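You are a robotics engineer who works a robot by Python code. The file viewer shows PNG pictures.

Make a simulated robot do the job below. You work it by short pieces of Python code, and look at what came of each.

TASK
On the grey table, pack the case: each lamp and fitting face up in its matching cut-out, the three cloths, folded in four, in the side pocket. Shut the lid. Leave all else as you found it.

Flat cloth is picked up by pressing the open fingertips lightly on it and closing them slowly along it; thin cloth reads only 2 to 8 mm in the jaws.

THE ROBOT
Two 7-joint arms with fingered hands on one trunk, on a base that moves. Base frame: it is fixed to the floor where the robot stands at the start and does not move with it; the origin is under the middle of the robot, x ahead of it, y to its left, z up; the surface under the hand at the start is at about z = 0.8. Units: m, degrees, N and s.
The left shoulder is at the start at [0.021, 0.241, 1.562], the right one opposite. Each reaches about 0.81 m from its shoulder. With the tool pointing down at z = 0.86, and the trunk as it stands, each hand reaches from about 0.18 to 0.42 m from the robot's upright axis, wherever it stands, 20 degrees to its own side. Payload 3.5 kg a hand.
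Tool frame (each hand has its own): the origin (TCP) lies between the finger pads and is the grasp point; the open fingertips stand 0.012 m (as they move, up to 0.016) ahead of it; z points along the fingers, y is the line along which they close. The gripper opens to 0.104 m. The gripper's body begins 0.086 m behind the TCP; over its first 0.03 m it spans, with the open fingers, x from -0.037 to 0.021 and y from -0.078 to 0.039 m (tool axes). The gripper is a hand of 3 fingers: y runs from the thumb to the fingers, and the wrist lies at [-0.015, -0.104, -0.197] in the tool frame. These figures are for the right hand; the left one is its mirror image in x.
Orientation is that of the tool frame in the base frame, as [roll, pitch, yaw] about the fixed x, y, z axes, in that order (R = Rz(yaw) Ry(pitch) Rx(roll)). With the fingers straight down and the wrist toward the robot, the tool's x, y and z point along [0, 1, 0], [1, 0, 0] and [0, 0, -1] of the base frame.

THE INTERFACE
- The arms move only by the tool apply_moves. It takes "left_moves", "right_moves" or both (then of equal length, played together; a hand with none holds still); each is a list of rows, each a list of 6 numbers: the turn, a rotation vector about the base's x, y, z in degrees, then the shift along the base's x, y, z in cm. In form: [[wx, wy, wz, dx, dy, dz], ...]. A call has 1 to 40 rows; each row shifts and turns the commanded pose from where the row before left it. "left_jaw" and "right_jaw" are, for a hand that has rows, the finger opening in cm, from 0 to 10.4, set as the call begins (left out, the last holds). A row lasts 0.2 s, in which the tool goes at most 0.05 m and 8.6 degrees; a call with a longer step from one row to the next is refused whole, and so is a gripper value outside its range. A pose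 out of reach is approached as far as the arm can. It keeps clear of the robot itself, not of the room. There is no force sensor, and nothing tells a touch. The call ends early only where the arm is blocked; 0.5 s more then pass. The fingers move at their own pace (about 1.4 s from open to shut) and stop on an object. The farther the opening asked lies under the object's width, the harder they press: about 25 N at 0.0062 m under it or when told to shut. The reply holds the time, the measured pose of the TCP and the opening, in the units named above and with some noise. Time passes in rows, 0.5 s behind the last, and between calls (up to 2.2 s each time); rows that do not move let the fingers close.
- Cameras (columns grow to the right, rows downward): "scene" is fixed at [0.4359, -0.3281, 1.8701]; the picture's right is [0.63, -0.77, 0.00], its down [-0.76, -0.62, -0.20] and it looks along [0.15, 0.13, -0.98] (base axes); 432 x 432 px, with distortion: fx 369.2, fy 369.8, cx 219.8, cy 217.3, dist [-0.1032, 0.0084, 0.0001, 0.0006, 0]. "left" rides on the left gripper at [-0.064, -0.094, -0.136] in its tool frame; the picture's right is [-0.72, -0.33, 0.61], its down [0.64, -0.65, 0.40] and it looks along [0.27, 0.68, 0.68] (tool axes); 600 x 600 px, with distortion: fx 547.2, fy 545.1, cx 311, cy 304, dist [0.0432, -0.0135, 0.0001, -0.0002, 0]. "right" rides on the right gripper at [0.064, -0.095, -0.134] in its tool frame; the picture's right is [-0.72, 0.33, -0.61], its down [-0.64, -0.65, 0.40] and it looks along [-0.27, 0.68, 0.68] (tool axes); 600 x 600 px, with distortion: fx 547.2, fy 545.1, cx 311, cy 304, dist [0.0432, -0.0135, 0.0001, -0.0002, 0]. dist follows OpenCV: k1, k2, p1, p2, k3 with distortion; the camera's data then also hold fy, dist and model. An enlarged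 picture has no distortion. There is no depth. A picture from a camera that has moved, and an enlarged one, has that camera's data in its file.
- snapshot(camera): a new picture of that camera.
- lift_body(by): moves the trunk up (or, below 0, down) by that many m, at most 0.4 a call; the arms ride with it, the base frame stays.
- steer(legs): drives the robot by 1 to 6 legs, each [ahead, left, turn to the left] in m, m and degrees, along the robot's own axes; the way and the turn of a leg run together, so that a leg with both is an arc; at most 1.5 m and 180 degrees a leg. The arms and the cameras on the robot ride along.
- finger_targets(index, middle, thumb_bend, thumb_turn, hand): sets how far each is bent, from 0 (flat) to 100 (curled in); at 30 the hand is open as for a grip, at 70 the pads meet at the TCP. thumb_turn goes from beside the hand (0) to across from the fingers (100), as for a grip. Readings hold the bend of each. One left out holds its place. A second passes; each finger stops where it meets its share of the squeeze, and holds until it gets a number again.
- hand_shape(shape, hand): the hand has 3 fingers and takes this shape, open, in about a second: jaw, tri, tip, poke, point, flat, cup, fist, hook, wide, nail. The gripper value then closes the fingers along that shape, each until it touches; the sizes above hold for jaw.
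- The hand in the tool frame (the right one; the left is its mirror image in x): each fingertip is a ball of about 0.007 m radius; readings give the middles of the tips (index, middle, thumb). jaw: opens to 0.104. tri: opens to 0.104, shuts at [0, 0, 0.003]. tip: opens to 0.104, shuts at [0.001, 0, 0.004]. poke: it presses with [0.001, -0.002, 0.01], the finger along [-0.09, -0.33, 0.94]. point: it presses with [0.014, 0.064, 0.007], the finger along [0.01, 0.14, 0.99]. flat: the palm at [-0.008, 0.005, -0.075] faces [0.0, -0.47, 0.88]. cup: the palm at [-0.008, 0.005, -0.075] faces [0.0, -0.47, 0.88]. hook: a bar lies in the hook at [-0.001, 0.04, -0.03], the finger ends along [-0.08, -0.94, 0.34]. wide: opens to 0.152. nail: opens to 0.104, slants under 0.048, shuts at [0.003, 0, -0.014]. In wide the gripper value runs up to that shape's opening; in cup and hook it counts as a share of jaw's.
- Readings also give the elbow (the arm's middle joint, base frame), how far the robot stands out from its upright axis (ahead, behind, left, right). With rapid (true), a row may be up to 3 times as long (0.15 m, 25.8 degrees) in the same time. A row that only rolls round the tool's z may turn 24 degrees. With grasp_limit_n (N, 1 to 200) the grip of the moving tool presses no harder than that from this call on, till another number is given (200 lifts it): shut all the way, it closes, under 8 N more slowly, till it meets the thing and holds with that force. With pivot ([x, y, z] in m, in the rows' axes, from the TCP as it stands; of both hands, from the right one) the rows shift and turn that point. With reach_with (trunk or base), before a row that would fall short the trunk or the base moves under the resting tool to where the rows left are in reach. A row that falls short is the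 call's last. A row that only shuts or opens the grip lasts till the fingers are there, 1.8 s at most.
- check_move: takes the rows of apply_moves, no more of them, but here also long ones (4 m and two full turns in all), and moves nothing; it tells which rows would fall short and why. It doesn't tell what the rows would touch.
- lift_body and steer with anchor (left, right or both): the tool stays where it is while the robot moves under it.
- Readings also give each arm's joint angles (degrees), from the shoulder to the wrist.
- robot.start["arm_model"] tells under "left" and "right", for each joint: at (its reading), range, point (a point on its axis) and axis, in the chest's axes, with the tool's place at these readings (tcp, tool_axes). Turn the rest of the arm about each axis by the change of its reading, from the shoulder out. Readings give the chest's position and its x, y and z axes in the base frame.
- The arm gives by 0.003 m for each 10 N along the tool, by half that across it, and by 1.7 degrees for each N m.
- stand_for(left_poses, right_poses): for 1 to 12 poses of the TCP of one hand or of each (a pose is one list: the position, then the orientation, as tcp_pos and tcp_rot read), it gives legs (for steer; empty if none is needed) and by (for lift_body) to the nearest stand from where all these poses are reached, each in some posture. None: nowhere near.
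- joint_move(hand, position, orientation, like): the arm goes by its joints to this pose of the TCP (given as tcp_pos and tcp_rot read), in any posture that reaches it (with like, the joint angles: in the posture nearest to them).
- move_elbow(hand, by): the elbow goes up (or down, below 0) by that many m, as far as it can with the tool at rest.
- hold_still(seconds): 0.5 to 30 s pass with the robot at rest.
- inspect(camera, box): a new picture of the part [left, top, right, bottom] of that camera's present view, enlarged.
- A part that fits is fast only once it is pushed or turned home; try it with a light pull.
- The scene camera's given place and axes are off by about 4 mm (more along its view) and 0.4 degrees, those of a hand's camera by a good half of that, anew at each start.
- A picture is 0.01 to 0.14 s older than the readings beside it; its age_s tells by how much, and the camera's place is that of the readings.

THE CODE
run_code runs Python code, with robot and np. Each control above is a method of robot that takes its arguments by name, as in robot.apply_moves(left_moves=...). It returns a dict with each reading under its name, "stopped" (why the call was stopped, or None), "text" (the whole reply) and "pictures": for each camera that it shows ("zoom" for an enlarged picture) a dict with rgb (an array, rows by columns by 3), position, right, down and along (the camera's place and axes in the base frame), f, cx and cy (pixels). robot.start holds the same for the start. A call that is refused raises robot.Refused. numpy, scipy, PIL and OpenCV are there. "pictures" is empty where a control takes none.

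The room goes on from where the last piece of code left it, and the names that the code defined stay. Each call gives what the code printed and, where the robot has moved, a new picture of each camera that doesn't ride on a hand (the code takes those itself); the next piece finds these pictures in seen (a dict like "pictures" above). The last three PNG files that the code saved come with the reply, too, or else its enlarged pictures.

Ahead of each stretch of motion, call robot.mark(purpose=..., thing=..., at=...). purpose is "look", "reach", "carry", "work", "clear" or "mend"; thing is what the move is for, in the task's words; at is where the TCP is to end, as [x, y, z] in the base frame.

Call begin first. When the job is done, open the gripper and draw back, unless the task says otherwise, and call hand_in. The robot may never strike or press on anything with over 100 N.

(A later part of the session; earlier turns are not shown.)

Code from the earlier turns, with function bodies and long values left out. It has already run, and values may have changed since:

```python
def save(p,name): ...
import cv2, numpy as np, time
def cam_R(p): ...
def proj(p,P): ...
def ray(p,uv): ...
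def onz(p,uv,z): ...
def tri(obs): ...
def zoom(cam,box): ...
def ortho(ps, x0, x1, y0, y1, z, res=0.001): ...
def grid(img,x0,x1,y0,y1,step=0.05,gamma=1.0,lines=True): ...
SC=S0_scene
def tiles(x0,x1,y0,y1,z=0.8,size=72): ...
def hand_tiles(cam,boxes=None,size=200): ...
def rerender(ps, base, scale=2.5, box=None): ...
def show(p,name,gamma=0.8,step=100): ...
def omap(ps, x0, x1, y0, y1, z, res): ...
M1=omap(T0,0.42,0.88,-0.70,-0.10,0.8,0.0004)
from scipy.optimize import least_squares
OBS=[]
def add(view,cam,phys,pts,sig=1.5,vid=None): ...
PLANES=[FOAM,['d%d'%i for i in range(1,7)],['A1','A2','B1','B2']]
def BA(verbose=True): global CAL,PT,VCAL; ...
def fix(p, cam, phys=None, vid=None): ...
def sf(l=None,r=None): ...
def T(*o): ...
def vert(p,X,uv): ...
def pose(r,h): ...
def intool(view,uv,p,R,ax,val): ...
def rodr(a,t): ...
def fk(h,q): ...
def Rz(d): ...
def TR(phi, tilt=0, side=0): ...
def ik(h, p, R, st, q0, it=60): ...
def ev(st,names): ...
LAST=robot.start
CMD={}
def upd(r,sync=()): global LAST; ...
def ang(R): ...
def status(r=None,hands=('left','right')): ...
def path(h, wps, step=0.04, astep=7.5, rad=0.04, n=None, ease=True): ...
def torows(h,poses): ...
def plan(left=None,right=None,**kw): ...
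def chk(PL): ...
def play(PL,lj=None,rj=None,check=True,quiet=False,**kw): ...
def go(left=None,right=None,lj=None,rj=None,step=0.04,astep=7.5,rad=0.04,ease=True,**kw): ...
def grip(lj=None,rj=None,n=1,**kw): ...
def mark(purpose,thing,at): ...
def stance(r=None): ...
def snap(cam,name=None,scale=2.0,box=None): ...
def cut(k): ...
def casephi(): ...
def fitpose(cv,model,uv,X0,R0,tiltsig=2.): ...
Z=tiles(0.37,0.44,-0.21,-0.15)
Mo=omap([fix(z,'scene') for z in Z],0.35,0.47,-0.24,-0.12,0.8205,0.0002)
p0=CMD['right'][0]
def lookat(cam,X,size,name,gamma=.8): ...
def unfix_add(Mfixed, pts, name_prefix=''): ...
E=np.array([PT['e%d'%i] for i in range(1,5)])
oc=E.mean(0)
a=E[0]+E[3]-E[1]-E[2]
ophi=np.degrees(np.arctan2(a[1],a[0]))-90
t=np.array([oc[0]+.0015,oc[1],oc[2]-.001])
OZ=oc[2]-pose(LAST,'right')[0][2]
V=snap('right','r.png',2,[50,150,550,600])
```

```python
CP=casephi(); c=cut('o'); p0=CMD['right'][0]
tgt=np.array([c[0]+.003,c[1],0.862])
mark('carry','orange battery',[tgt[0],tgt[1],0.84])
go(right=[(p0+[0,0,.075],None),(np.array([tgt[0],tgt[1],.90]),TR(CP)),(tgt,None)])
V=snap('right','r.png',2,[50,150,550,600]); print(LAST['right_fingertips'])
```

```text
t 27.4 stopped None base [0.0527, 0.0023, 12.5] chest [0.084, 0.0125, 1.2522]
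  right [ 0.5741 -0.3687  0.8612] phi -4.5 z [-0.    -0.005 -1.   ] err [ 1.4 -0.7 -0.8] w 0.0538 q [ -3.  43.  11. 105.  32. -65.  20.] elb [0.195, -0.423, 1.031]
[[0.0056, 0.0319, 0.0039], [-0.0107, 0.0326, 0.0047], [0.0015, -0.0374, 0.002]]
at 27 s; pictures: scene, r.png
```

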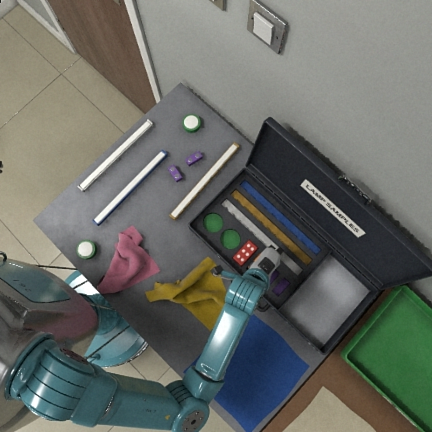

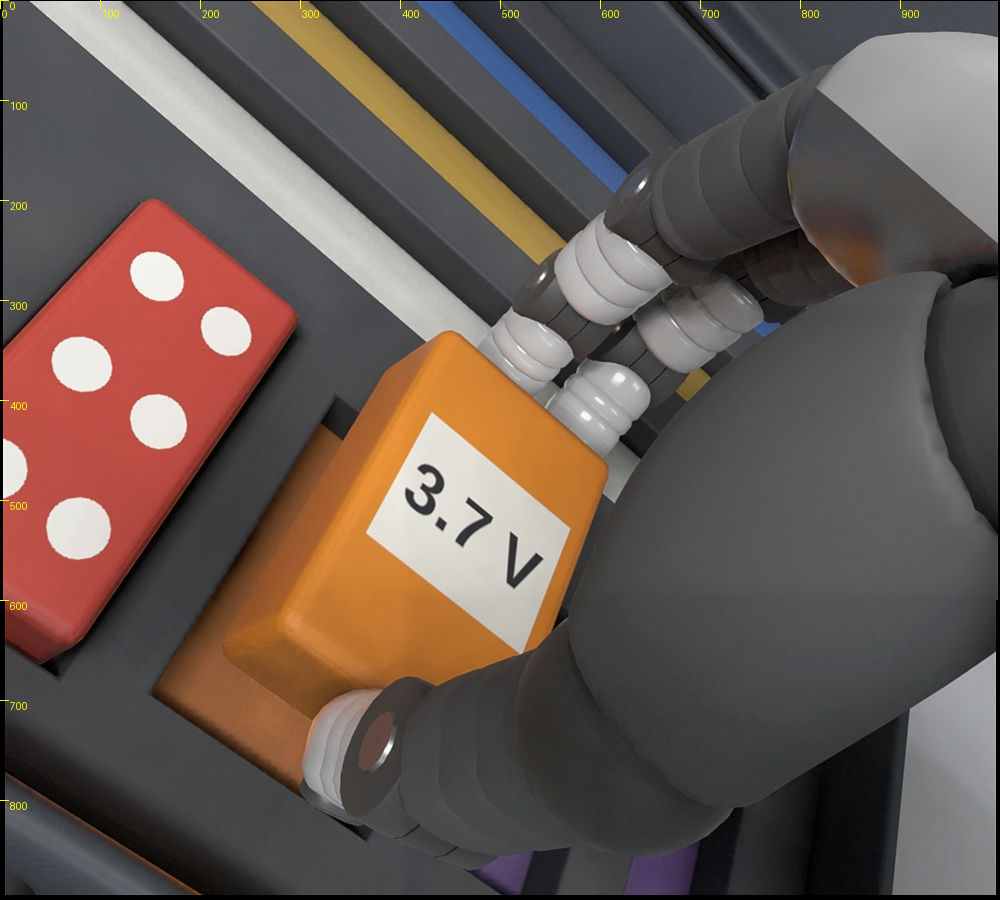

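```python
add(V,'right',V,dict(oFL=(336,394),oNL=(150,694),rNR=(59,678)),vid='R7'); BA(False)
cv=fix(V,'right',vid='R7'); p,R=pose(LAST,'right')
uv=np.array([(431.5,412),(570.5,528),(521,653),(366,533)])
X=onz(cv,uv,p[2]+OZ); a=X[0]+X[3]-X[1]-X[2]; print(X.mean(0),np.degrees(np.arctan2(a[1],a[0]))-90,cut('o'),casephi())
E=np.array([PT['e%d'%i] for i in range(1,5)]); mod=(E-E.mean(0))@Rz(ophi)
print(fitpose(cv,mod,uv,X.mean(0),Rz(casephi())))
print(onz(cv,[(336,394),(150,694)],PT['oFL'][2]),PT['oFL'],PT['oNL'])
for uv,x in [((377,742),.010),((377,742),.012),((634,188),.014),((537,279),.014)]: print(uv,intool(cv,uv,p,R,0,x))
# wall inner top edge
for z in (.850,.852): print(onz(cv,[(10,778),(200,890)],z))
```

```text
[ 0.5725 -0.3676  0.8631] -4.424931861438381 [ 0.5696 -0.3679  0.8274] -4.558494200670182
(array([ 0.5733, -0.3682,  0.8617]), array([-0.6866, -0.5714, -0.2725]), np.float64(0.5645041120036305))
[[ 0.6024 -0.3491  0.8274]
 [ 0.5402 -0.3444  0.8274]] [ 0.6024 -0.3492  0.8274] [ 0.5402 -0.3442  0.8275]
(377, 742) [ 0.01   -0.0444 -0.0203]
(377, 742) [ 0.012  -0.0462 -0.0246]
(634, 188) [ 0.014   0.0486 -0.0314]
(537, 279) [ 0.014   0.0388 -0.0112]
[[ 0.5177 -0.3282  0.85  ]
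 [ 0.5162 -0.3553  0.85  ]]
[[ 0.5173 -0.3278  0.852 ]
 [ 0.5158 -0.3545  0.852 ]]
at 27 s; pictures: none, as the robot has not moved
```

```python
def lower(d,z,phi=None,step=.012,mid=.012):
    pm,Rm=pose(LAST,'right'); t=CMD['right'][0]+np.array([d[0],d[1],0]); t[2]=z
    Rn=None if phi is None else Rz(phi)@CMD['right'][1]
    go(right=[(t+[0,0,mid],Rn),(t,None)],step=step,rad=.005)
    print('moved',(pose(LAST,'right')[0]-pm)*1000)
    return t
t=lower([-.0028,0.0002],0.8395)
mark('clear','orange battery',t+[0,0,.05])
grip(rj=6.4,n=2)
V=snap('right','r.png',2,[50,150,550,600])
Z=tiles(0.24,0.32,0.0,0.09); Mk=omap([fix(z,'scene') for z in Z],0.22,0.36,-0.04,0.12,0.8195,0.0002); show(Mk,'o.png')
```

```text
t 28.3 stopped None base [0.0527, 0.0023, 12.5] chest [0.084, 0.0125, 1.2522]
  right [ 0.5708 -0.3685  0.8392] phi -4.5 z [-0.001 -0.007 -1.   ] err [ 0.9 -0.7 -0.3] w 0.0538 q [ -4.  41.  10. 102.  30. -62.  20.] elb [0.189, -0.417, 1.025]
moved [ -3.3   0.2 -22. ]
t 29.7 stopped None base [0.0527, 0.0023, 12.5] chest [0.084, 0.0126, 1.2522]
  right [ 0.5708 -0.3686  0.8392] phi -4.5 z [ 0.001 -0.007 -1.   ] err [ 0.9 -0.8 -0.3] w 0.065 q [ -4.  41.  10. 102.  30. -62.  20.] elb [0.189, -0.417, 1.025]
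at 30 s; pictures: scene, r.png, o.png
```

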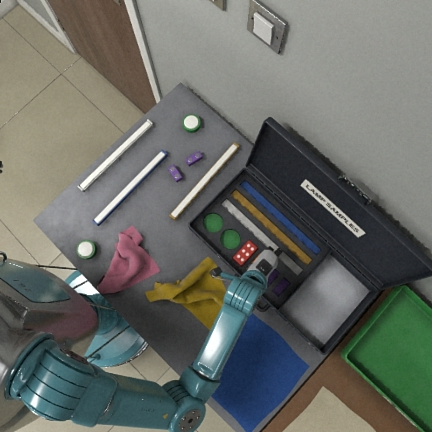

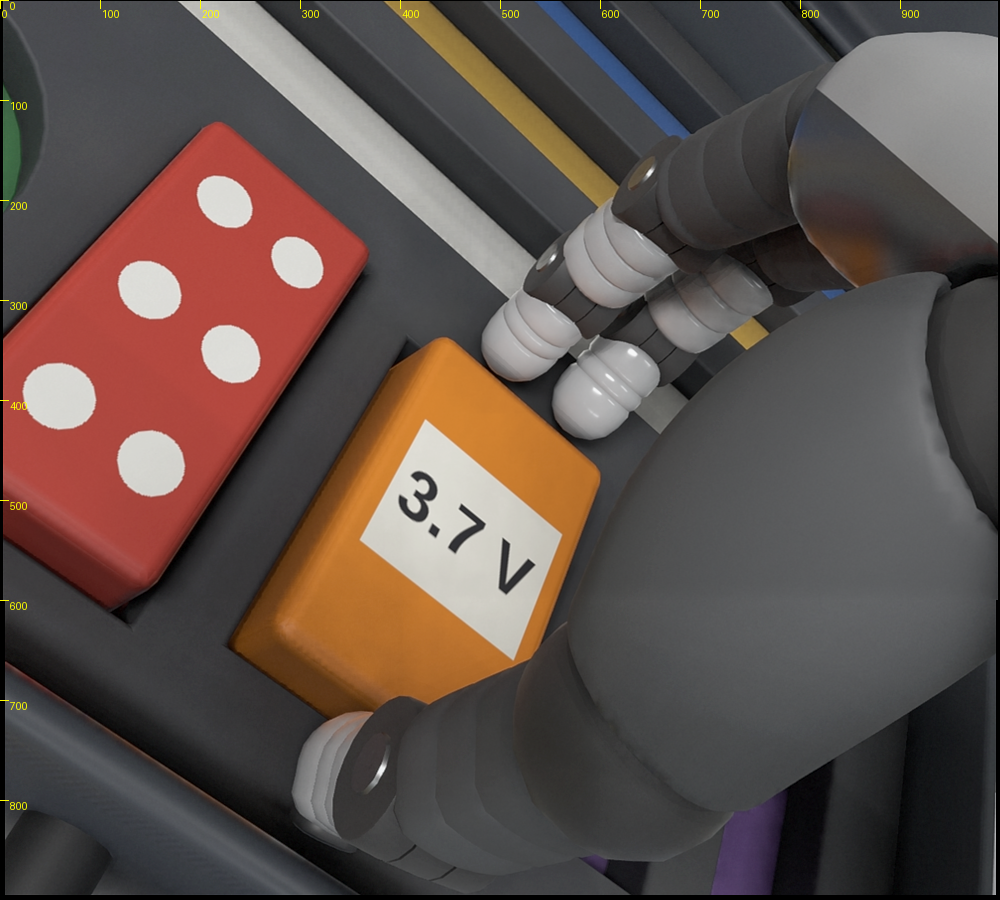

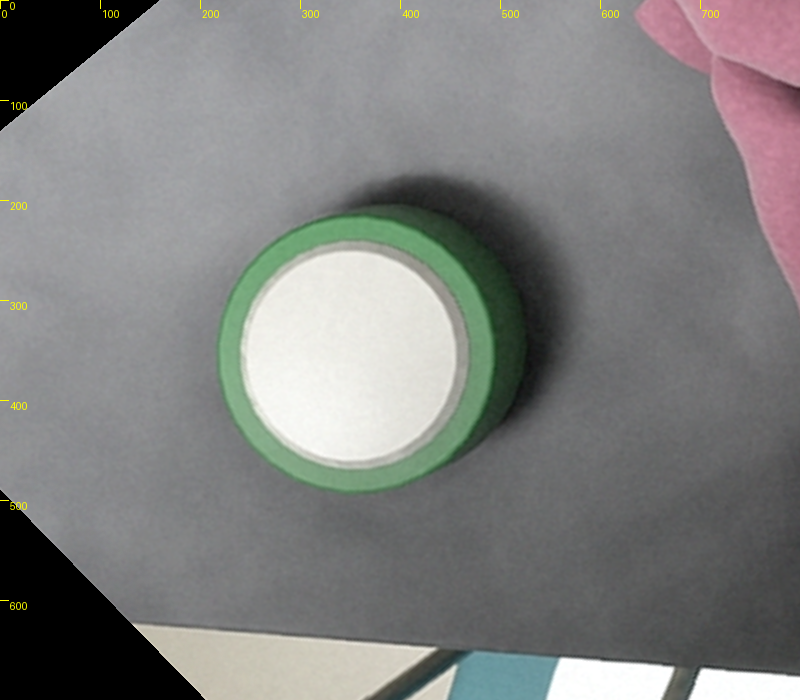

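```python
kc=onz(Mk,(349,356),0.8205); print(kc)
p0=CMD['right'][0]
mark('reach','round lamp',[kc[0],kc[1],.817])
PL=plan(right=[(p0+[0,0,.06],None),([.40,-.06,.895],TR(55)),([kc[0],kc[1],.885],TR(85)),([kc[0],kc[1],.86],None)])
print(len(PL['right']),chk(PL))
play(PL,rj=6.8)
V=snap('right','r.png',2,[50,150,550,600])
```

```text
[0.2888 0.0497 0.8205]
17 right hand would fall short: row 15, 16 (row 15: the arm would meet the robot's body; short by 0.004 m and 1.0 degrees; the last pose is in reach with the trunk moved by 0.05 m; with reach_with the robot looks for a place from which the rows are in reach)
right fingertips at the last pose, as now bent (base frame): [[0.287, 0.088, 0.856], [0.304, 0.087, 0.856], [0.286, 0.008, 0.856]]
Traceback (most recent call last):
  File "code25", line 7, in <module>
    play(PL,rj=6.8)
    ~~~~^^^^^^^^^^^
  File "code11", line 57, in play
    if 'fall short' in t and 'would fall short' in t: raise RuntimeError(t)
                                                      ^^^^^^^^^^^^^^^^^^^^^
RuntimeError: right hand would fall short: row 15, 16 (row 15: the arm would meet the robot's body; short by 0.004 m and 1.0 degrees; the last pose is in reach with the trunk moved by 0.05 m; with reach_with the robot looks for a place from which the rows are in reach)
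right fingertips at the last pose, as now bent (base frame): [[0.287, 0.088, 0.856], [0.304, 0.087, 0.856], [0.286, 0.008, 0.856]]
at 30 s; pictures: scene
```

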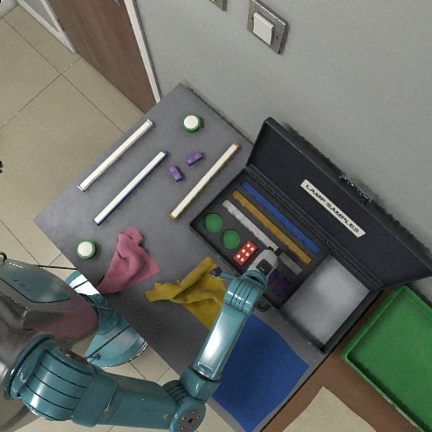

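```python
for phi in (95,105,115):
    PL=plan(right=[(p0+[0,0,.06],None),([.43,-.04,.895],TR(60)),([kc[0]+.01,kc[1],.875],TR(phi)),([kc[0],kc[1],.816],None),([kc[0]+.005,kc[1],.88],None)])
    print(phi,len(PL['right']),chk(PL).split('\n')[0])
```

```text
95 19 every row is in reach
105 21 every row is in reach
115 22 every row is in reach
at 30 s; pictures: scene
```

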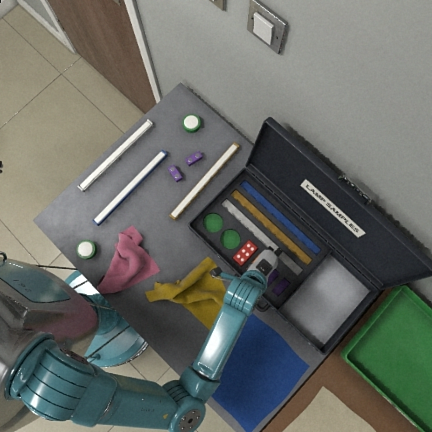

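```python
KPHI=102
go(right=[(p0+[0,0,.06],None),([.43,-.04,.895],TR(60)),([kc[0]+.004,kc[1],.858],TR(KPHI))],rj=6.8)
V=snap('right','r.png',2,[50,150,550,600])
```

```text
t 33.8 stopped None base [0.0527, 0.0023, 12.5] chest [0.0839, 0.0124, 1.2525]
  right [0.2933 0.0492 0.8568] phi 102.0 z [-0.001  0.003 -1.   ] err [ 0.5 -0.5 -1.2] w 0.0688 q [ 17.  25. -53. 127.  42. -77. -25.] elb [0.252, -0.308, 0.978]
at 34 s; pictures: scene, r.png
```

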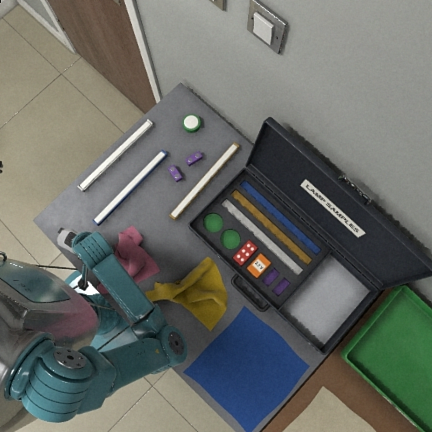

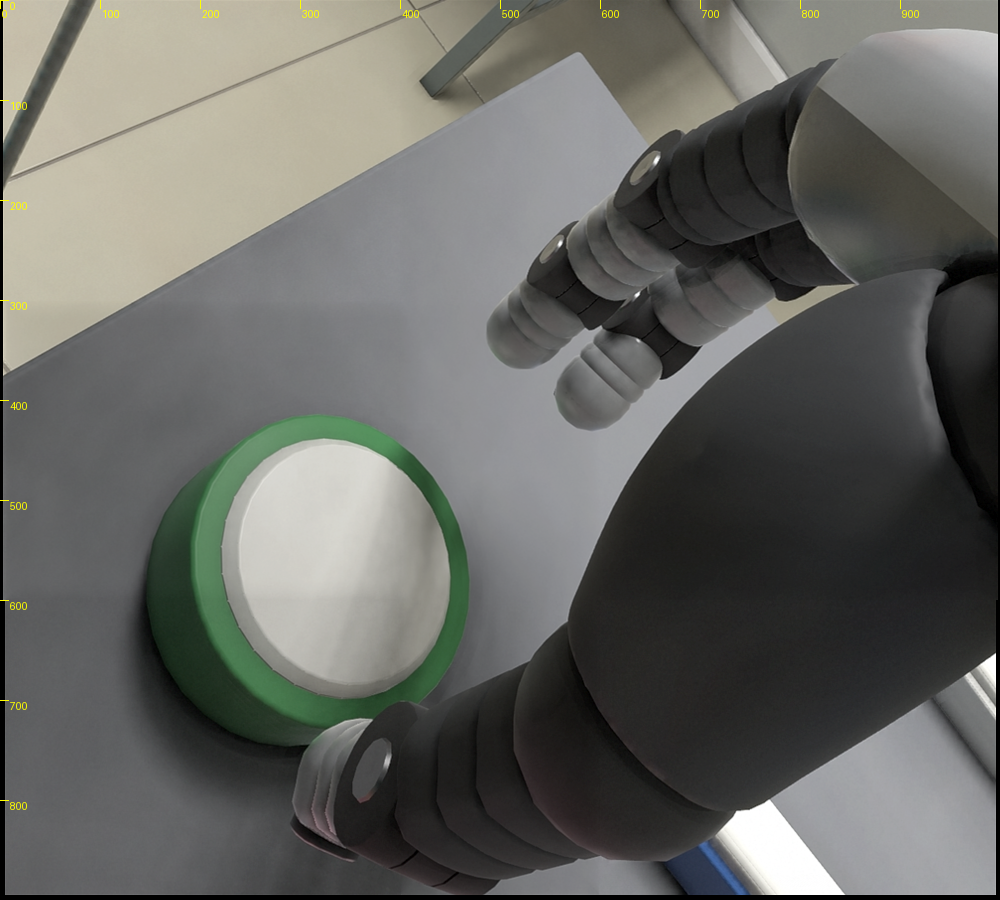

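```python
def fitcirc(views,z0=.818,zfix=None,rfix=None):
    X=np.vstack([onz(v,u,z0) for v,u in views]); 
    def res(x):
        z=x[2]; e=[np.linalg.norm(onz(v,u,z)[:,:2]-x[:2],axis=1)-x[3] for v,u in views]
        return np.concatenate(e+[[(z-zfix)*10] if zfix else [],[(x[3]-rfix)*10] if rfix else []])*1000
    r=least_squares(res,[*X.mean(0)[:2],z0,.027]); return r.x,np.abs(r.fun).max()
cv=fix(V,'right')
uh=[(320,414),(400,439),(450,502),(469,590),(451,665),(191,560),(200,500),(220,459),(260,427),(210,645),(260,705)]
us=[(217,353),(356,492),(495,353),(356,214),(258,255),(258,451),(454,451)]
x,e=fitcirc([(cv,uh),(Mk,us)]); print(x,e)
xw,e=fitcirc([(cv,[(330,439),(400,466),(440,520),(450,580),(430,645),(238,560),(250,500),(280,455),(260,635),(340,683),(400,672)]),(Mk,[(243,356),(349,463),(457,356),(349,250)])]); print(xw,e)
KR=x[3]; KZ=x[2]; KW=xw[2]; KWR=xw[3]
Rk=TR(KPHI); t=np.array([x[0],x[1],KZ-0.001])+Rk[:,0]*0.0015+Rk[:,1]*0.0015
go(right=[(t+[0,0,.02],None),(t,None)],step=.02)
OZ=KZ-pose(LAST,'right')[0][2]
grip(rj=0); print(LAST['right_fingertips'])
V=snap('right','r.png',2,[50,150,550,600])
```

```text
[0.2894 0.0482 0.8208 0.0278] 0.6589871413482453
[0.2892 0.0483 0.8241 0.0213] 0.6270298426783518
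t 34.6 stopped None base [0.0527, 0.0023, 12.5] chest [0.084, 0.0126, 1.2525]
  right [0.2885 0.0486 0.8188] phi 101.8 z [-0.002  0.001 -1.   ] err [ 0.9 -0.8 -1. ] w 0.0688 q [ 15.  26. -55. 121.  40. -71. -29.] elb [0.238, -0.314, 0.976]
t 36.0 stopped None base [0.0527, 0.0023, 12.5] chest [0.084, 0.0125, 1.2525]
  right [0.2885 0.0485 0.8191] phi 101.8 z [-0.     0.002 -1.   ] err [ 0.9 -0.9 -0.7] w 0.048 q [ 15.  26. -55. 121.  40. -71. -29.] elb [0.238, -0.314, 0.976]
[[0.0055, 0.0303, 0.0044], [-0.0112, 0.0299, 0.0042], [0.0, -0.0338, 0.0029]]
at 36 s; pictures: scene, r.png
```

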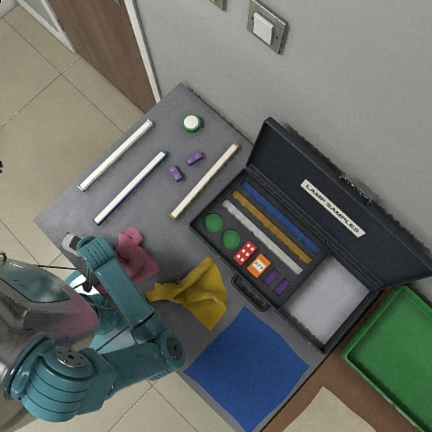

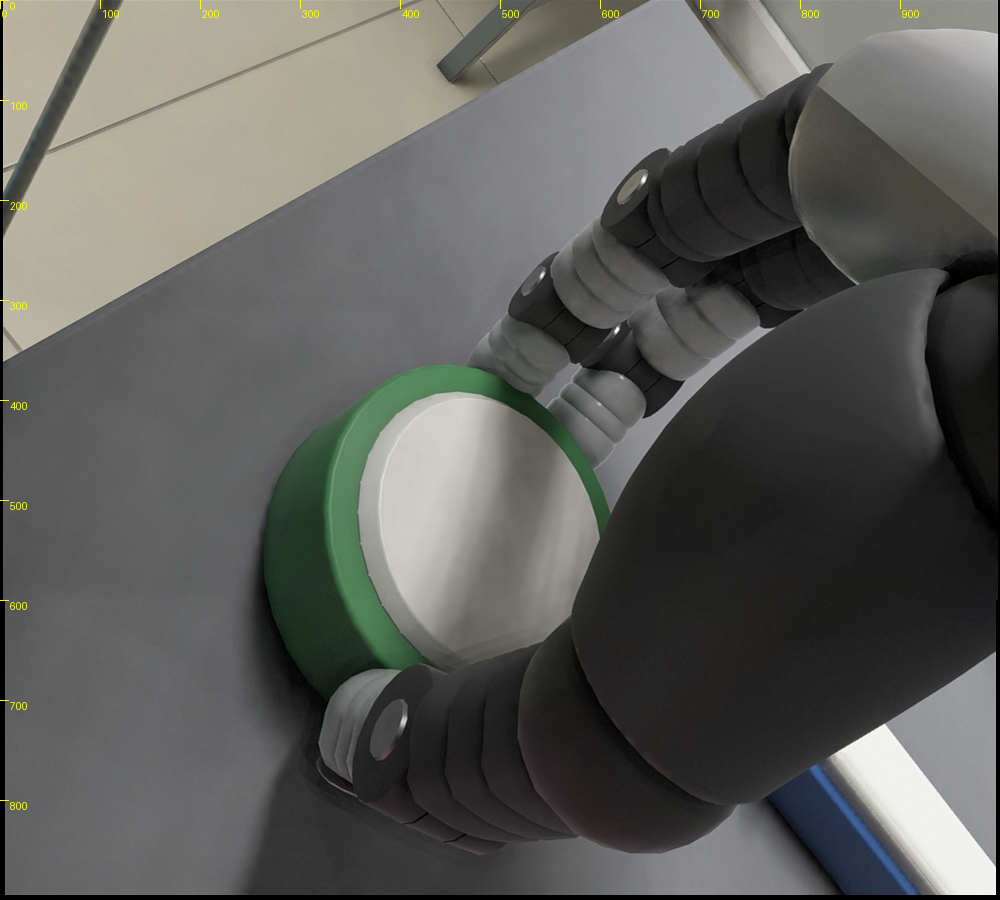

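```python
cM1=fix(M1,'scene',SC); FZ=PT['oFL'][2]
G2=onz(cM1,(387,765),FZ); G1=onz(cM1,(212,751.5),FZ); print(G1,G2)
p0=CMD['right'][0]; Rk=TR(22)
tgt=np.array([G2[0],G2[1],0.862])+Rk[:,1]*.002
mark('carry','round lamp',[tgt[0],tgt[1],0.84])
go(right=[(p0+[0.006,0,.07],None),([.44,-.06,.90],TR(60)),(np.array([tgt[0],tgt[1],.90]),Rk),(tgt,None)])
V=snap('right','r.png',2,[50,150,550,600]); print(LAST['right_fingertips'])
```

```text
[ 0.5839 -0.1892  0.8274] [ 0.5785 -0.2577  0.8274]
t 39.6 stopped None base [0.0527, 0.0023, 12.5] chest [0.0841, 0.0125, 1.2521]
  right [ 0.5819 -0.2573  0.861 ] phi 21.9 z [ 0.002 -0.001 -1.   ] err [ 1.6 -0.3 -1. ] w 0.0461 q [  7.  44.  -5. 106.  42. -62.   5.] elb [0.232, -0.416, 1.034]
[[0.0061, 0.0292, 0.0033], [-0.0116, 0.0285, 0.004], [0.0, -0.0338, 0.0029]]
at 40 s; pictures: scene, r.png
```

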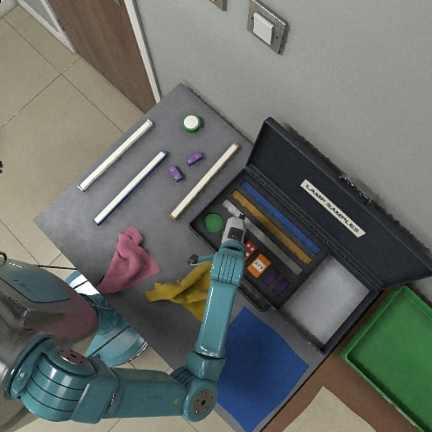

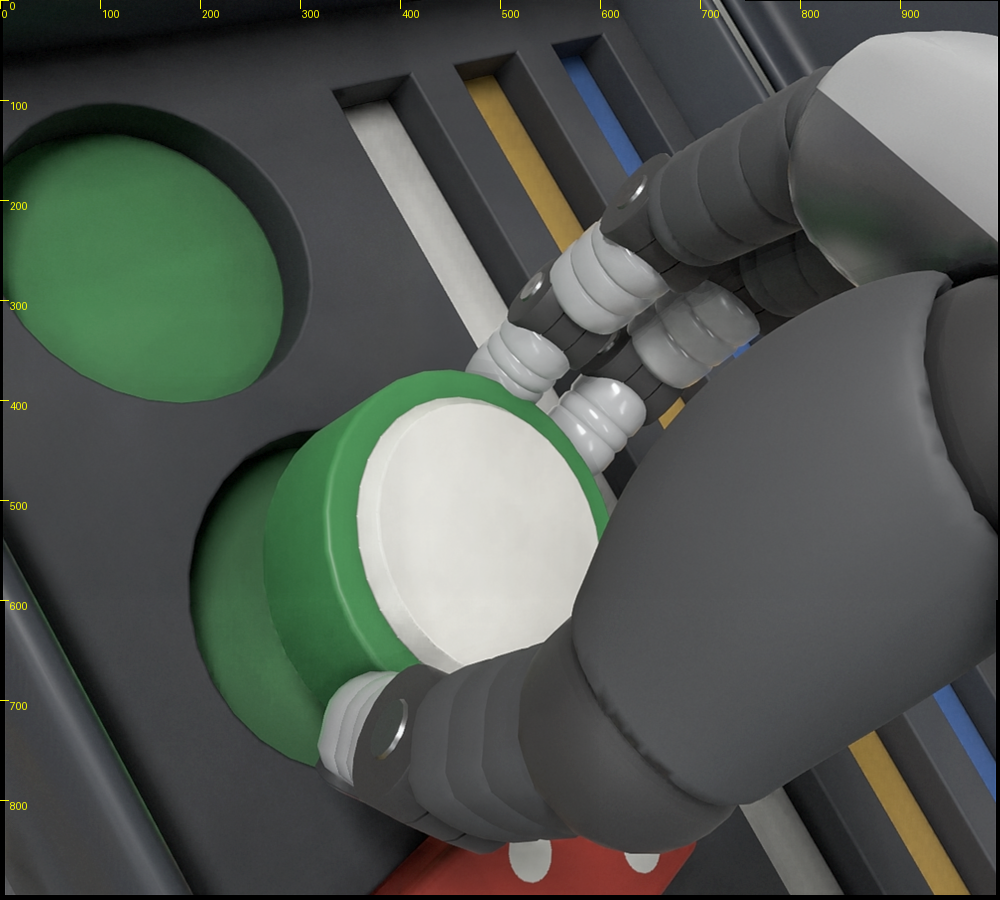

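```python
add(V,'right',V,dict(wNL=(331,90),wFL=(412,73),gNL=(454,66),gFL=(517,51),bNL=(551,46),bFL=(603,34)),vid='R8'); BA()
cv=fix(V,'right',vid='R8'); p,R=pose(LAST,'right'); FZ=PT['oFL'][2]
xc,e=fitcirc([(cv,[(189,590),(200,515),(230,467),(270,440),(310,430),(200,655),(235,715),(275,748),(312,766)])],FZ,zfix=FZ,rfix=.0287); print(xc,e)
print(fitcirc([(cv,[(115,103),(200,125),(280,195),(311,280),(295,345),(240,392),(180,403),(100,385),(30,330),(30,130)])],FZ,zfix=FZ))
xw,e=fitcirc([(cv,[(460,397),(500,405),(550,450),(590,515),(378,520),(385,460),(410,422),(390,580),(420,632),(450,658)])],p[2],zfix=p[2]+OZ+KW-KZ); print(xw,e)
xr,e=fitcirc([(cv,[(440,370),(500,383),(550,420),(590,475),(327,520),(335,455),(365,405),(400,380),(338,580),(365,635)])],p[2],zfix=p[2]+OZ); print(xr,e)
cM1=fix(M1,'scene',SC); G2=onz(cM1,(387,765),FZ); G1=onz(cM1,(212,751.5),FZ); print(G1,G2,p)
```

```text
rms 0.3083039343253691 worst [('wFL', 'left', 'L0', array([-0.2, -1.2])), ('wNL', 'left', 'L0', array([-0.6,  1.1])), ('rNR', 'right', 'R0', array([0.3, 0.9])), ('gNR', 'scene', None, array([-0.1, -0.9])), ('wFL', 'right', 'R8', array([-0.9,  0.5]))]
scene [-0.3102 -0.453  -5.1023] [0.3047 0.3313 0.0802]
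left [-0.6047 -1.9023 -0.1789] [ 0.2295 -0.109   0.0583]
right [0.4328 0.2396 4.2065] [-0.0581  0.0523  0.0378]
sd mm [0.7186 0.7012 2.1503]
[ 0.5777 -0.2568  0.8275  0.0287] 0.41239872996356663
(array([ 0.5839, -0.1891,  0.8274,  0.0292]), np.float64(0.18163176294833105))
[ 0.5796 -0.2584  0.8663  0.0206] 0.9613741031069857
[ 0.5803 -0.2583  0.863   0.0267] 0.1853032321678348
[ 0.5839 -0.1892  0.8274] [ 0.5785 -0.2578  0.8274] [ 0.5819 -0.2573  0.861 ]
at 40 s; pictures: none, as the robot has not moved
```

```python
t=lower([-.0019,0.0012],0.8395)
mark('clear','round lamp',t+[0,0,.05])
grip(rj=6.0,n=2)
V=snap('right','r.png',2,[50,150,550,600])
for n in ['A1','A2','B1','B2','P1']: print(n,PT[n])
```

```text
t 40.4 stopped None base [0.0527, 0.0023, 12.5] chest [0.0841, 0.0126, 1.2521]
  right [ 0.5801 -0.256   0.8391] phi 21.9 z [ 0.002 -0.001 -1.   ] err [ 1.7 -0.2 -0.4] w 0.0461 q [  6.  43.  -6. 103.  40. -59.   4.] elb [0.227, -0.41, 1.028]
moved [ -1.8   1.3 -21.9]
t 41.7 stopped None base [0.0527, 0.0023, 12.5] chest [0.084, 0.0126, 1.2521]
  right [ 0.5798 -0.2562  0.8393] phi 21.9 z [ 0.003 -0.003 -1.   ] err [ 1.4 -0.4 -0.2] w 0.0614 q [  6.  43.  -6. 103.  40. -59.   4.] elb [0.227, -0.41, 1.028]
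A1 [ 0.7143 -0.0194  0.8214]
A2 [ 0.6896 -0.0115  0.8213]
B1 [0.6337 0.0106 0.8213]
B2 [ 0.626  -0.0143  0.8213]
P1 [0.7869 0.0665 0.8201]
at 42 s; pictures: scene, r.png
```

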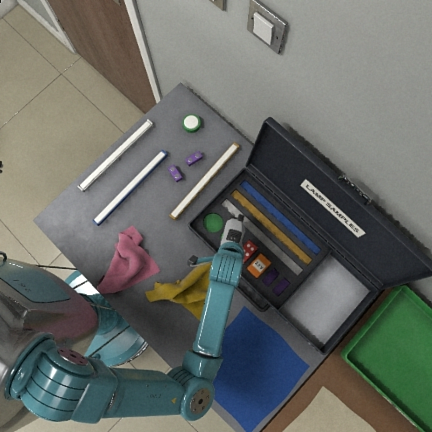

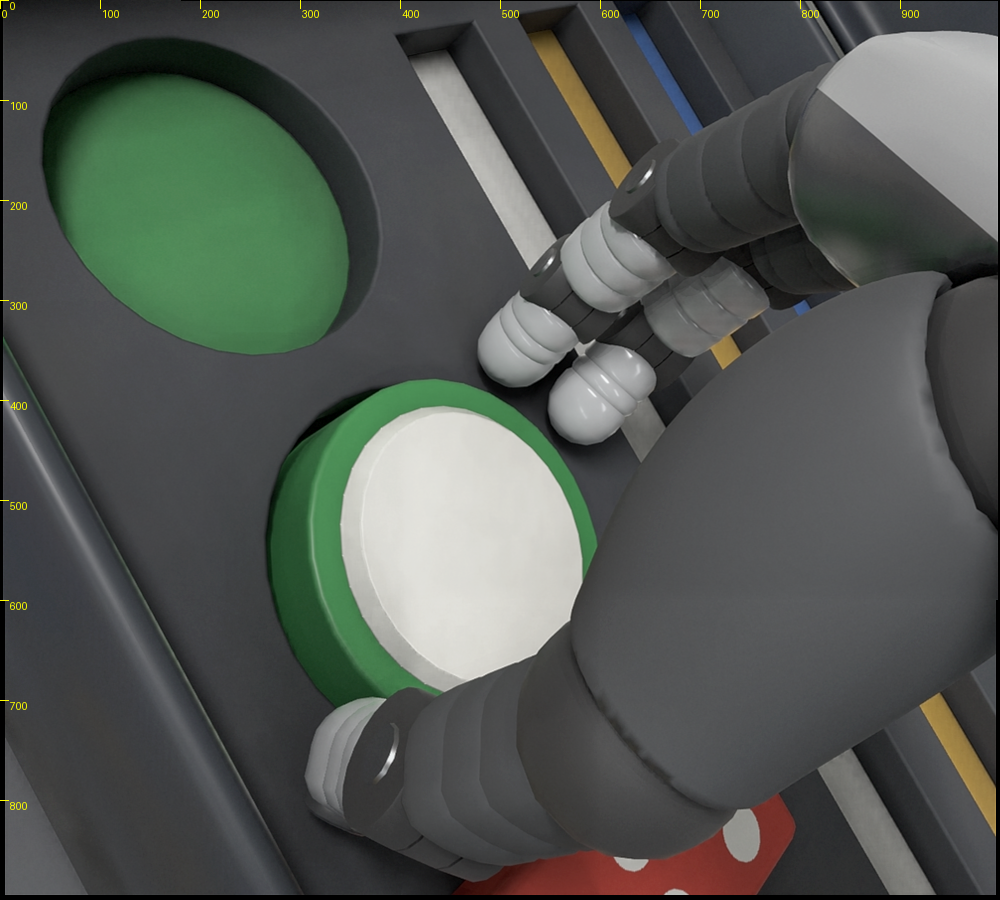

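```python
def purple(k):
    a,b=PT[k+'1'],PT[k+'2']; d=a-b; return (a+b)/2,np.degrees(np.arctan2(d[1],d[0]))
c,phi=purple('B'); Rk=TR(phi); print(c,phi)
t=np.array([c[0],c[1],.8195])+Rk[:,0]*.0025+Rk[:,1]*.0015
mark('reach','purple fitting',t)
p0=CMD['right'][0]
go(right=[(p0+[0,0,.055],None),(np.array([t[0],t[1]-.02,.89]),Rk),(t+[0,0,.03],None)],rj=6.0)
V=snap('right','r.png',2,[50,150,550,600])
```

```text
[ 0.6298 -0.0019  0.8213] 72.73728936444601
t 44.3 stopped None base [0.0527, 0.0023, 12.5] chest [0.0839, 0.0125, 1.2532]
  right [0.6294 0.0004 0.8488] phi 72.7 z [-0.002  0.001 -1.   ] err [ 1.5  0.1 -0.7] w 0.0614 q [ 46.  18. -34.  67.  58. -66. -42.] elb [0.374, -0.249, 1.044]
at 44 s; pictures: scene, r.png
```

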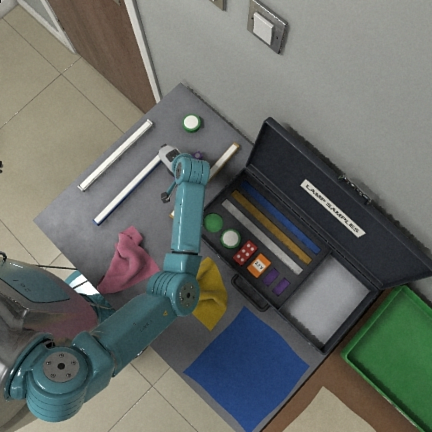

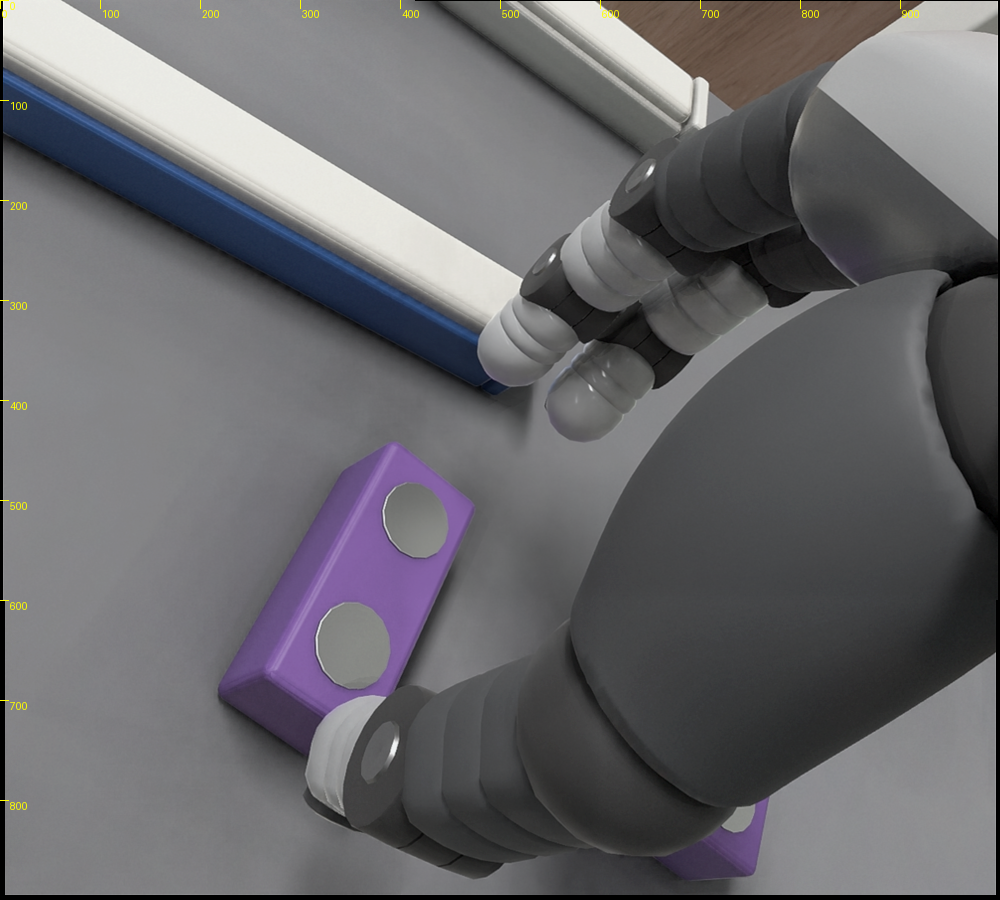

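```python
cv=fix(V,'right'); print(onz(cv,[(416,519.5),(353.5,645)],PT['B1'][2]),PT['B1'],PT['B2'])
add(V,'right',V,dict(B1=(416,519.5),B2=(353.5,645)),vid='R9'); BA()
cv=fix(V,'right',vid='R9'); X=onz(cv,[(416,519.5),(353.5,645)],PT['B1'][2]); print(X)
c,phi=purple('B'); Rk=TR(phi)
def err(h='right'): 
    e=pose(LAST,h)[0]-CMD[h][0]; return e*[1,1,0]
t=np.array([c[0],c[1],.8195])+Rk[:,0]*.0025+Rk[:,1]*.0015-err()*.8
go(right=[(t+[0,0,.015],Rk),(t,None)],step=.015)
OZ=c[2]-pose(LAST,'right')[0][2]
grip(rj=0,grasp_limit_n=8); print(LAST['right_fingertips'])
V=snap('right','r.png',2,[50,150,550,600])
```

```text
[[ 0.6341  0.0105  0.8213]
 [ 0.6264 -0.0144  0.8213]] [0.6337 0.0106 0.8213] [ 0.626  -0.0143  0.8213]
rms 0.3066294222942719 worst [('wFL', 'left', 'L0', array([-0.2, -1.2])), ('wNL', 'left', 'L0', array([-0.6,  1.1])), ('rNR', 'right', 'R0', array([0.3, 0.9])), ('gNR', 'scene', None, array([-0.1, -0.9])), ('wFL', 'right', 'R8', array([-0.9,  0.5]))]
scene [-0.3527 -0.4161 -5.0303] [0.311  0.3342 0.0946]
left [-0.6841 -1.8967 -0.0966] [ 0.2373 -0.1093  0.0672]
right [0.4045 0.1269 4.2336] [-0.0644  0.0553  0.0495]
sd mm [0.6822 0.6463 2.1211]
[[ 0.6338  0.0106  0.8214]
 [ 0.6261 -0.0142  0.8214]]
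t 45.5 stopped None base [0.0527, 0.0023, 12.5] chest [0.0838, 0.0125, 1.2532]
  right [0.6278 0.0004 0.8193] phi 72.6 z [ 0.001  0.002 -1.   ] err [ 1.   0.1 -0.2] w 0.0614 q [ 45.  16. -35.  62.  58. -63. -46.] elb [0.369, -0.242, 1.039]
t 46.9 stopped None base [0.0527, 0.0023, 12.5] chest [0.0838, 0.0125, 1.2532]
  right [0.6278 0.0003 0.8192] phi 72.6 z [-0. -0. -1.] err [ 1.   0.  -0.3] w 0.0451 q [ 45.  16. -35.  62.  58. -63. -46.] elb [0.369, -0.2431, 1.039]
[[0.0058, 0.0284, 0.0044], [-0.011, 0.0279, 0.004], [0.0, -0.0321, 0.0021]]
at 47 s; pictures: scene, r.png
```

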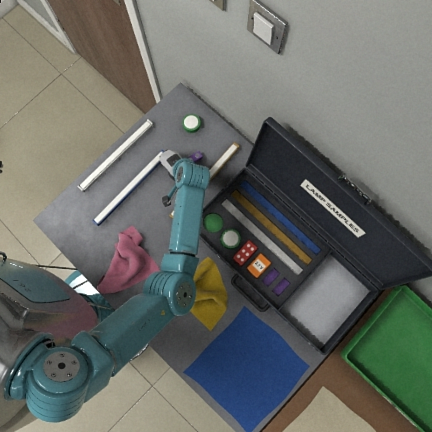

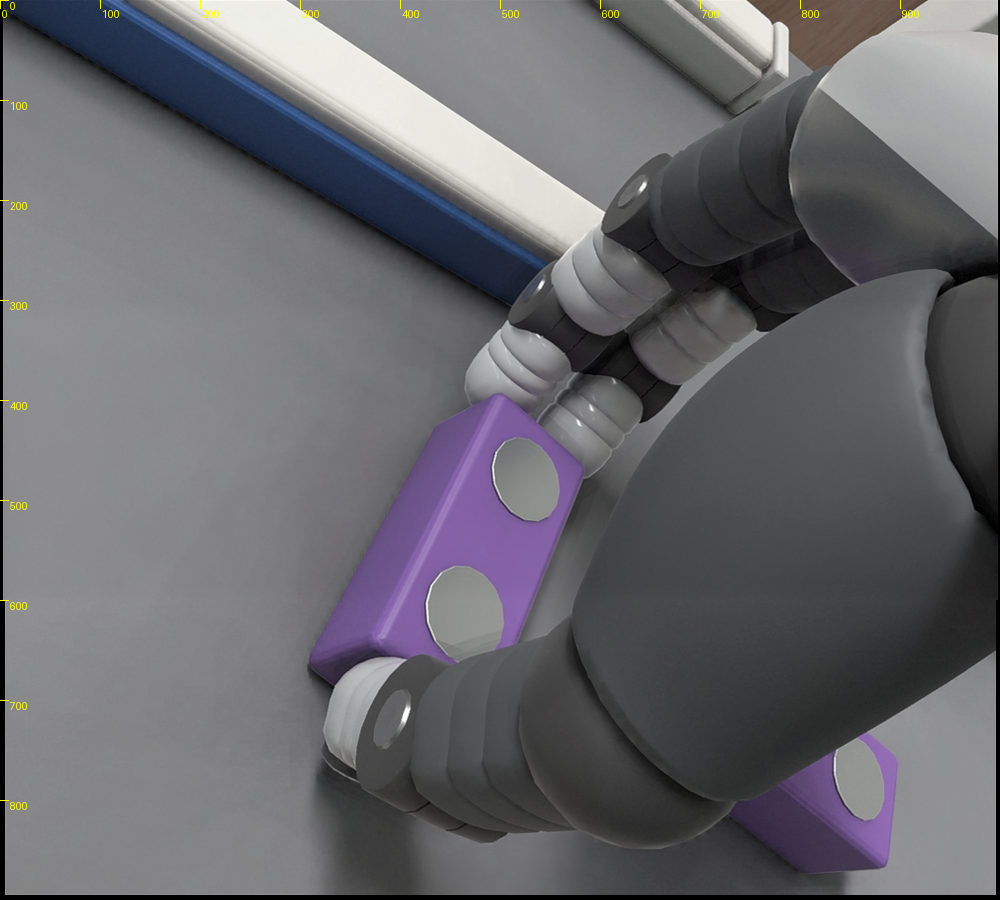

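```python
def carry(c,phi,thing,off=(0,0),via=None,zh=.862,zc=.90):
    p0=CMD['right'][0]; Rk=TR(phi)
    tgt=np.array([c[0],c[1],zh])-Rk[:,0]*off[0]-Rk[:,1]*off[1]-[.001,-.0004,0]
    mark('carry',thing,[tgt[0],tgt[1],0.84])
    w=[(np.array([p0[0],p0[1],zc-.005]),None)]+(via or [])+[(np.array([tgt[0],tgt[1],zc]),Rk),(tgt,None)]
    go(right=w)
    print(LAST['right_fingertips'])
    return snap('right','r.png',2,[50,150,550,600])
V=carry(cut('p2'),casephi(),'purple fitting',(-.0025,-.002))
```

```text
t 50.5 stopped None base [0.0527, 0.0023, 12.5] chest [0.084, 0.0125, 1.2523]
  right [ 0.5651 -0.4508  0.8609] phi -4.8 z [-0.    -0.005 -1.   ] err [ 1.2  0.1 -1.1] w 0.0435 q [-10.  48.  20.  96.  44. -57.  10.] elb [0.18, -0.451, 1.058]
[[0.0077, 0.0281, 0.0038], [-0.011, 0.0279, 0.004], [-0.001, -0.0326, 0.0023]]
at 51 s; pictures: scene, r.png
```

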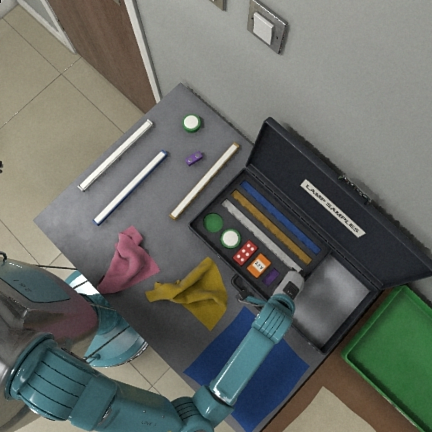

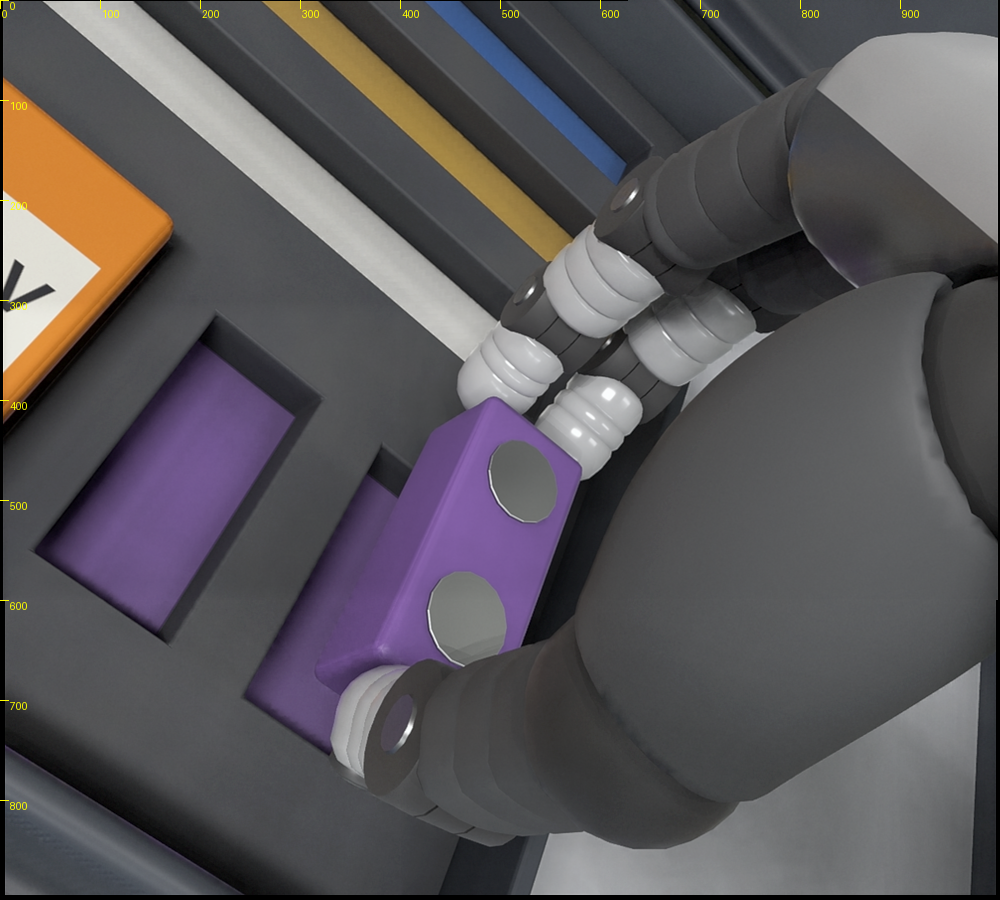

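```python
add(V,'right',V,dict(p1FL=(216,313),p1FR=(322,398),p1NL=(32,551),p1NR=(169,644),p2FL=(381,444),p2NL=(243,697)),vid='R10'); BA(False)
cv=fix(V,'right',vid='R10'); p,R=pose(LAST,'right')
X=onz(cv,[(523.5,481),(468,618.5)],p[2]+OZ); d=X[0]-X[1]; print(X.mean(0),np.degrees(np.arctan2(d[1],d[0])),np.linalg.norm(d),cut('p2'),casephi())
print(onz(cv,[(381,444),(243,697)],FZ),PT['p2FL'],PT['p2NL'])
```

```text
[ 0.5632 -0.4539  0.863 ] -3.795212906265765 0.02578232154381734 [ 0.5627 -0.4535  0.8276] -4.588219509485683
[[ 0.59   -0.4433  0.8274]
 [ 0.5375 -0.4394  0.8274]] [ 0.5897 -0.4434  0.8276] [ 0.5375 -0.4394  0.8276]
at 51 s; pictures: none, as the robot has not moved
```

```python
t=lower([-.0003,0.0003],0.8395,phi=-.7)
mark('clear','purple fitting',t+[0,0,.05])
grip(rj=5.7,n=2)
V=snap('right','a.png',1.5,[50,150,550,600])
c,phi=purple('A'); Rk=TR(phi); print(c,phi)
t=np.array([c[0],c[1],.8195])+Rk[:,0]*.0025+Rk[:,1]*.0015
p0=CMD['right'][0]
PL=plan(right=[(p0+[0,0,.06],None),(np.array([t[0]-.015,t[1]-.05,.895]),Rk),(t+[0,0,.03],None),(t,None)]); print(chk(PL))
```

```text
t 52.0 stopped None base [0.0527, 0.0023, 12.5] chest [0.0839, 0.0127, 1.2524]
  right [ 0.5648 -0.4505  0.839 ] phi -5.3 z [ 0.001 -0.005 -1.   ] err [ 1.2  0.1 -0.5] w 0.0435 q [ -9.  47.  18.  93.  43. -54.   9.] elb [0.18, -0.4441, 1.05]
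moved [ -0.3   0.3 -21.9]
t 53.7 stopped None base [0.0526, 0.0023, 12.5] chest [0.0835, 0.0127, 1.2523]
  right [ 0.5639 -0.4507  0.839 ] phi -5.3 z [-0.    -0.005 -1.   ] err [ 0.3 -0.1 -0.5] w 0.049 q [ -9.  47.  18.  93.  43. -54.   9.] elb [0.18, -0.4441, 1.05]
[ 0.702  -0.0155  0.8215] -17.753757229605466
every row is in reach
right fingertips at the last pose, as now bent (base frame): [[0.737, -0.017, 0.815], [0.733, -0.034, 0.815], [0.676, -0.004, 0.816]]
at 54 s; pictures: scene, a.png
```

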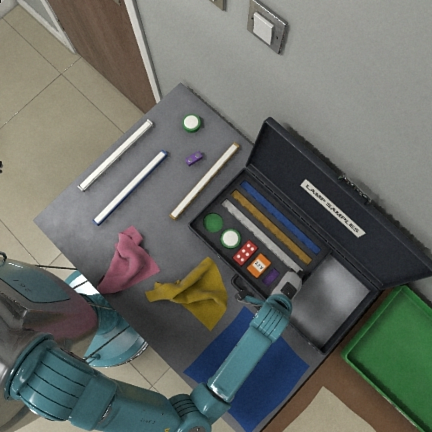

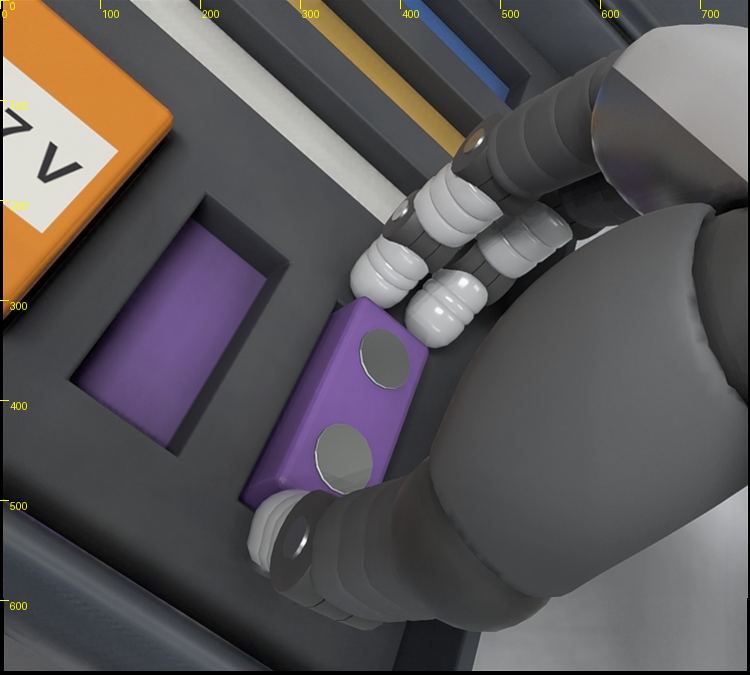

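```python
print(LAST['text'])
r=robot.snapshot(camera='right'); print(r['text']); print({k:v for k,v in r.items() if k not in('pictures','text')})
```

```text
time_s: 53.7
left_tcp_pos: [0.2701, 0.3907, 0.9495]
left_tcp_rot: [179.9, 0.0, 40.0]
left_grip_width: 0.1037
left_shape: jaw
left_bend: [30.0, 30.0, 30.0, 97.0]
left_fingertips: [[-0.0064, 0.058, 0.0029], [0.0109, 0.0586, 0.0038], [0.0, -0.0589, 0.002]]
left_joint angles: [22.6, 103.6, -50.1, 129.7, 115.0, -27.8, -55.0]
left_elbow: [-0.008, 0.544, 1.303]
right_tcp_pos: [0.5639, -0.4507, 0.839]
right_tcp_rot: [180.0, 0.3, 84.7]
right_grip_width: 0.049
right_shape: jaw
right_bend: [51.0, 50.0, 51.0, 100.0]
right_fingertips: [[0.0061, 0.0313, 0.0037], [-0.0114, 0.0325, 0.0038], [0.0, -0.0311, 0.0039]]
right_joint angles: [-9.1, 46.7, 18.3, 93.0, 42.7, -54.5, 9.1]
right_elbow: [0.18, -0.4441, 1.05]
right joints allow a turn about the tool's z of: [160.0, -90.0]
trunk travel left (down, up): [-0.346, 0.408]
robot x, y, heading: [0.0526, 0.0023, 12.5]
stands out: [0.47, 0.24, 0.61, 0.59]
chest position: [0.0835, 0.0127, 1.2523]
chest axes: [[0.9728, 0.212, -0.0929], [-0.2129, 0.9771, -0.0002], [0.0907, 0.02, 0.9957]]
taken
{'stopped': None, 'taken': ''}
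at 54 s; pictures: none, as the robot has not moved
```

```python
go(right=[(p0+[0,0,.02],None)],step=.008,ease=False,grasp_limit_n=10); print(LAST['right_fingertips'])
V=snap('right','a.png',1.5,[50,150,550,600])
assert LAST['right_grip_width']>.054
mark('reach','purple fitting',t)
go(right=[(p0+[0,0,.06],None),(np.array([t[0]-.015,t[1]-.05,.895]),Rk),(t+[0,0,.03],None)],rj=6.1)
V=snap('right','r.png',2,[50,150,550,600])
```

```text
t 54.8 stopped None base [0.0527, 0.0023, 12.5] chest [0.084, 0.0126, 1.2523]
  right [ 0.5646 -0.4509  0.8585] phi -5.3 z [-0.    -0.005 -1.   ] err [ 1.  -0.3 -1. ] w 0.056 q [-10.  48.  20.  96.  44. -57.  10.] elb [0.179, -0.449, 1.056]
[[0.0058, 0.0343, 0.004], [-0.0113, 0.035, 0.0043], [0.0002, -0.036, 0.003]]
t 58.3 stopped None base [0.0527, 0.0023, 12.5] chest [0.0839, 0.0124, 1.2527]
  right [ 0.7048 -0.0134  0.849 ] phi -17.9 z [-0.001 -0.003 -1.   ] err [ 0.6  0.2 -0.5] w 0.0602 q [ 50.   1. -34.  56.  -8. -74.  60.] elb [0.376, -0.161, 1.052]
at 58 s; pictures: scene, a.png, r.png
```

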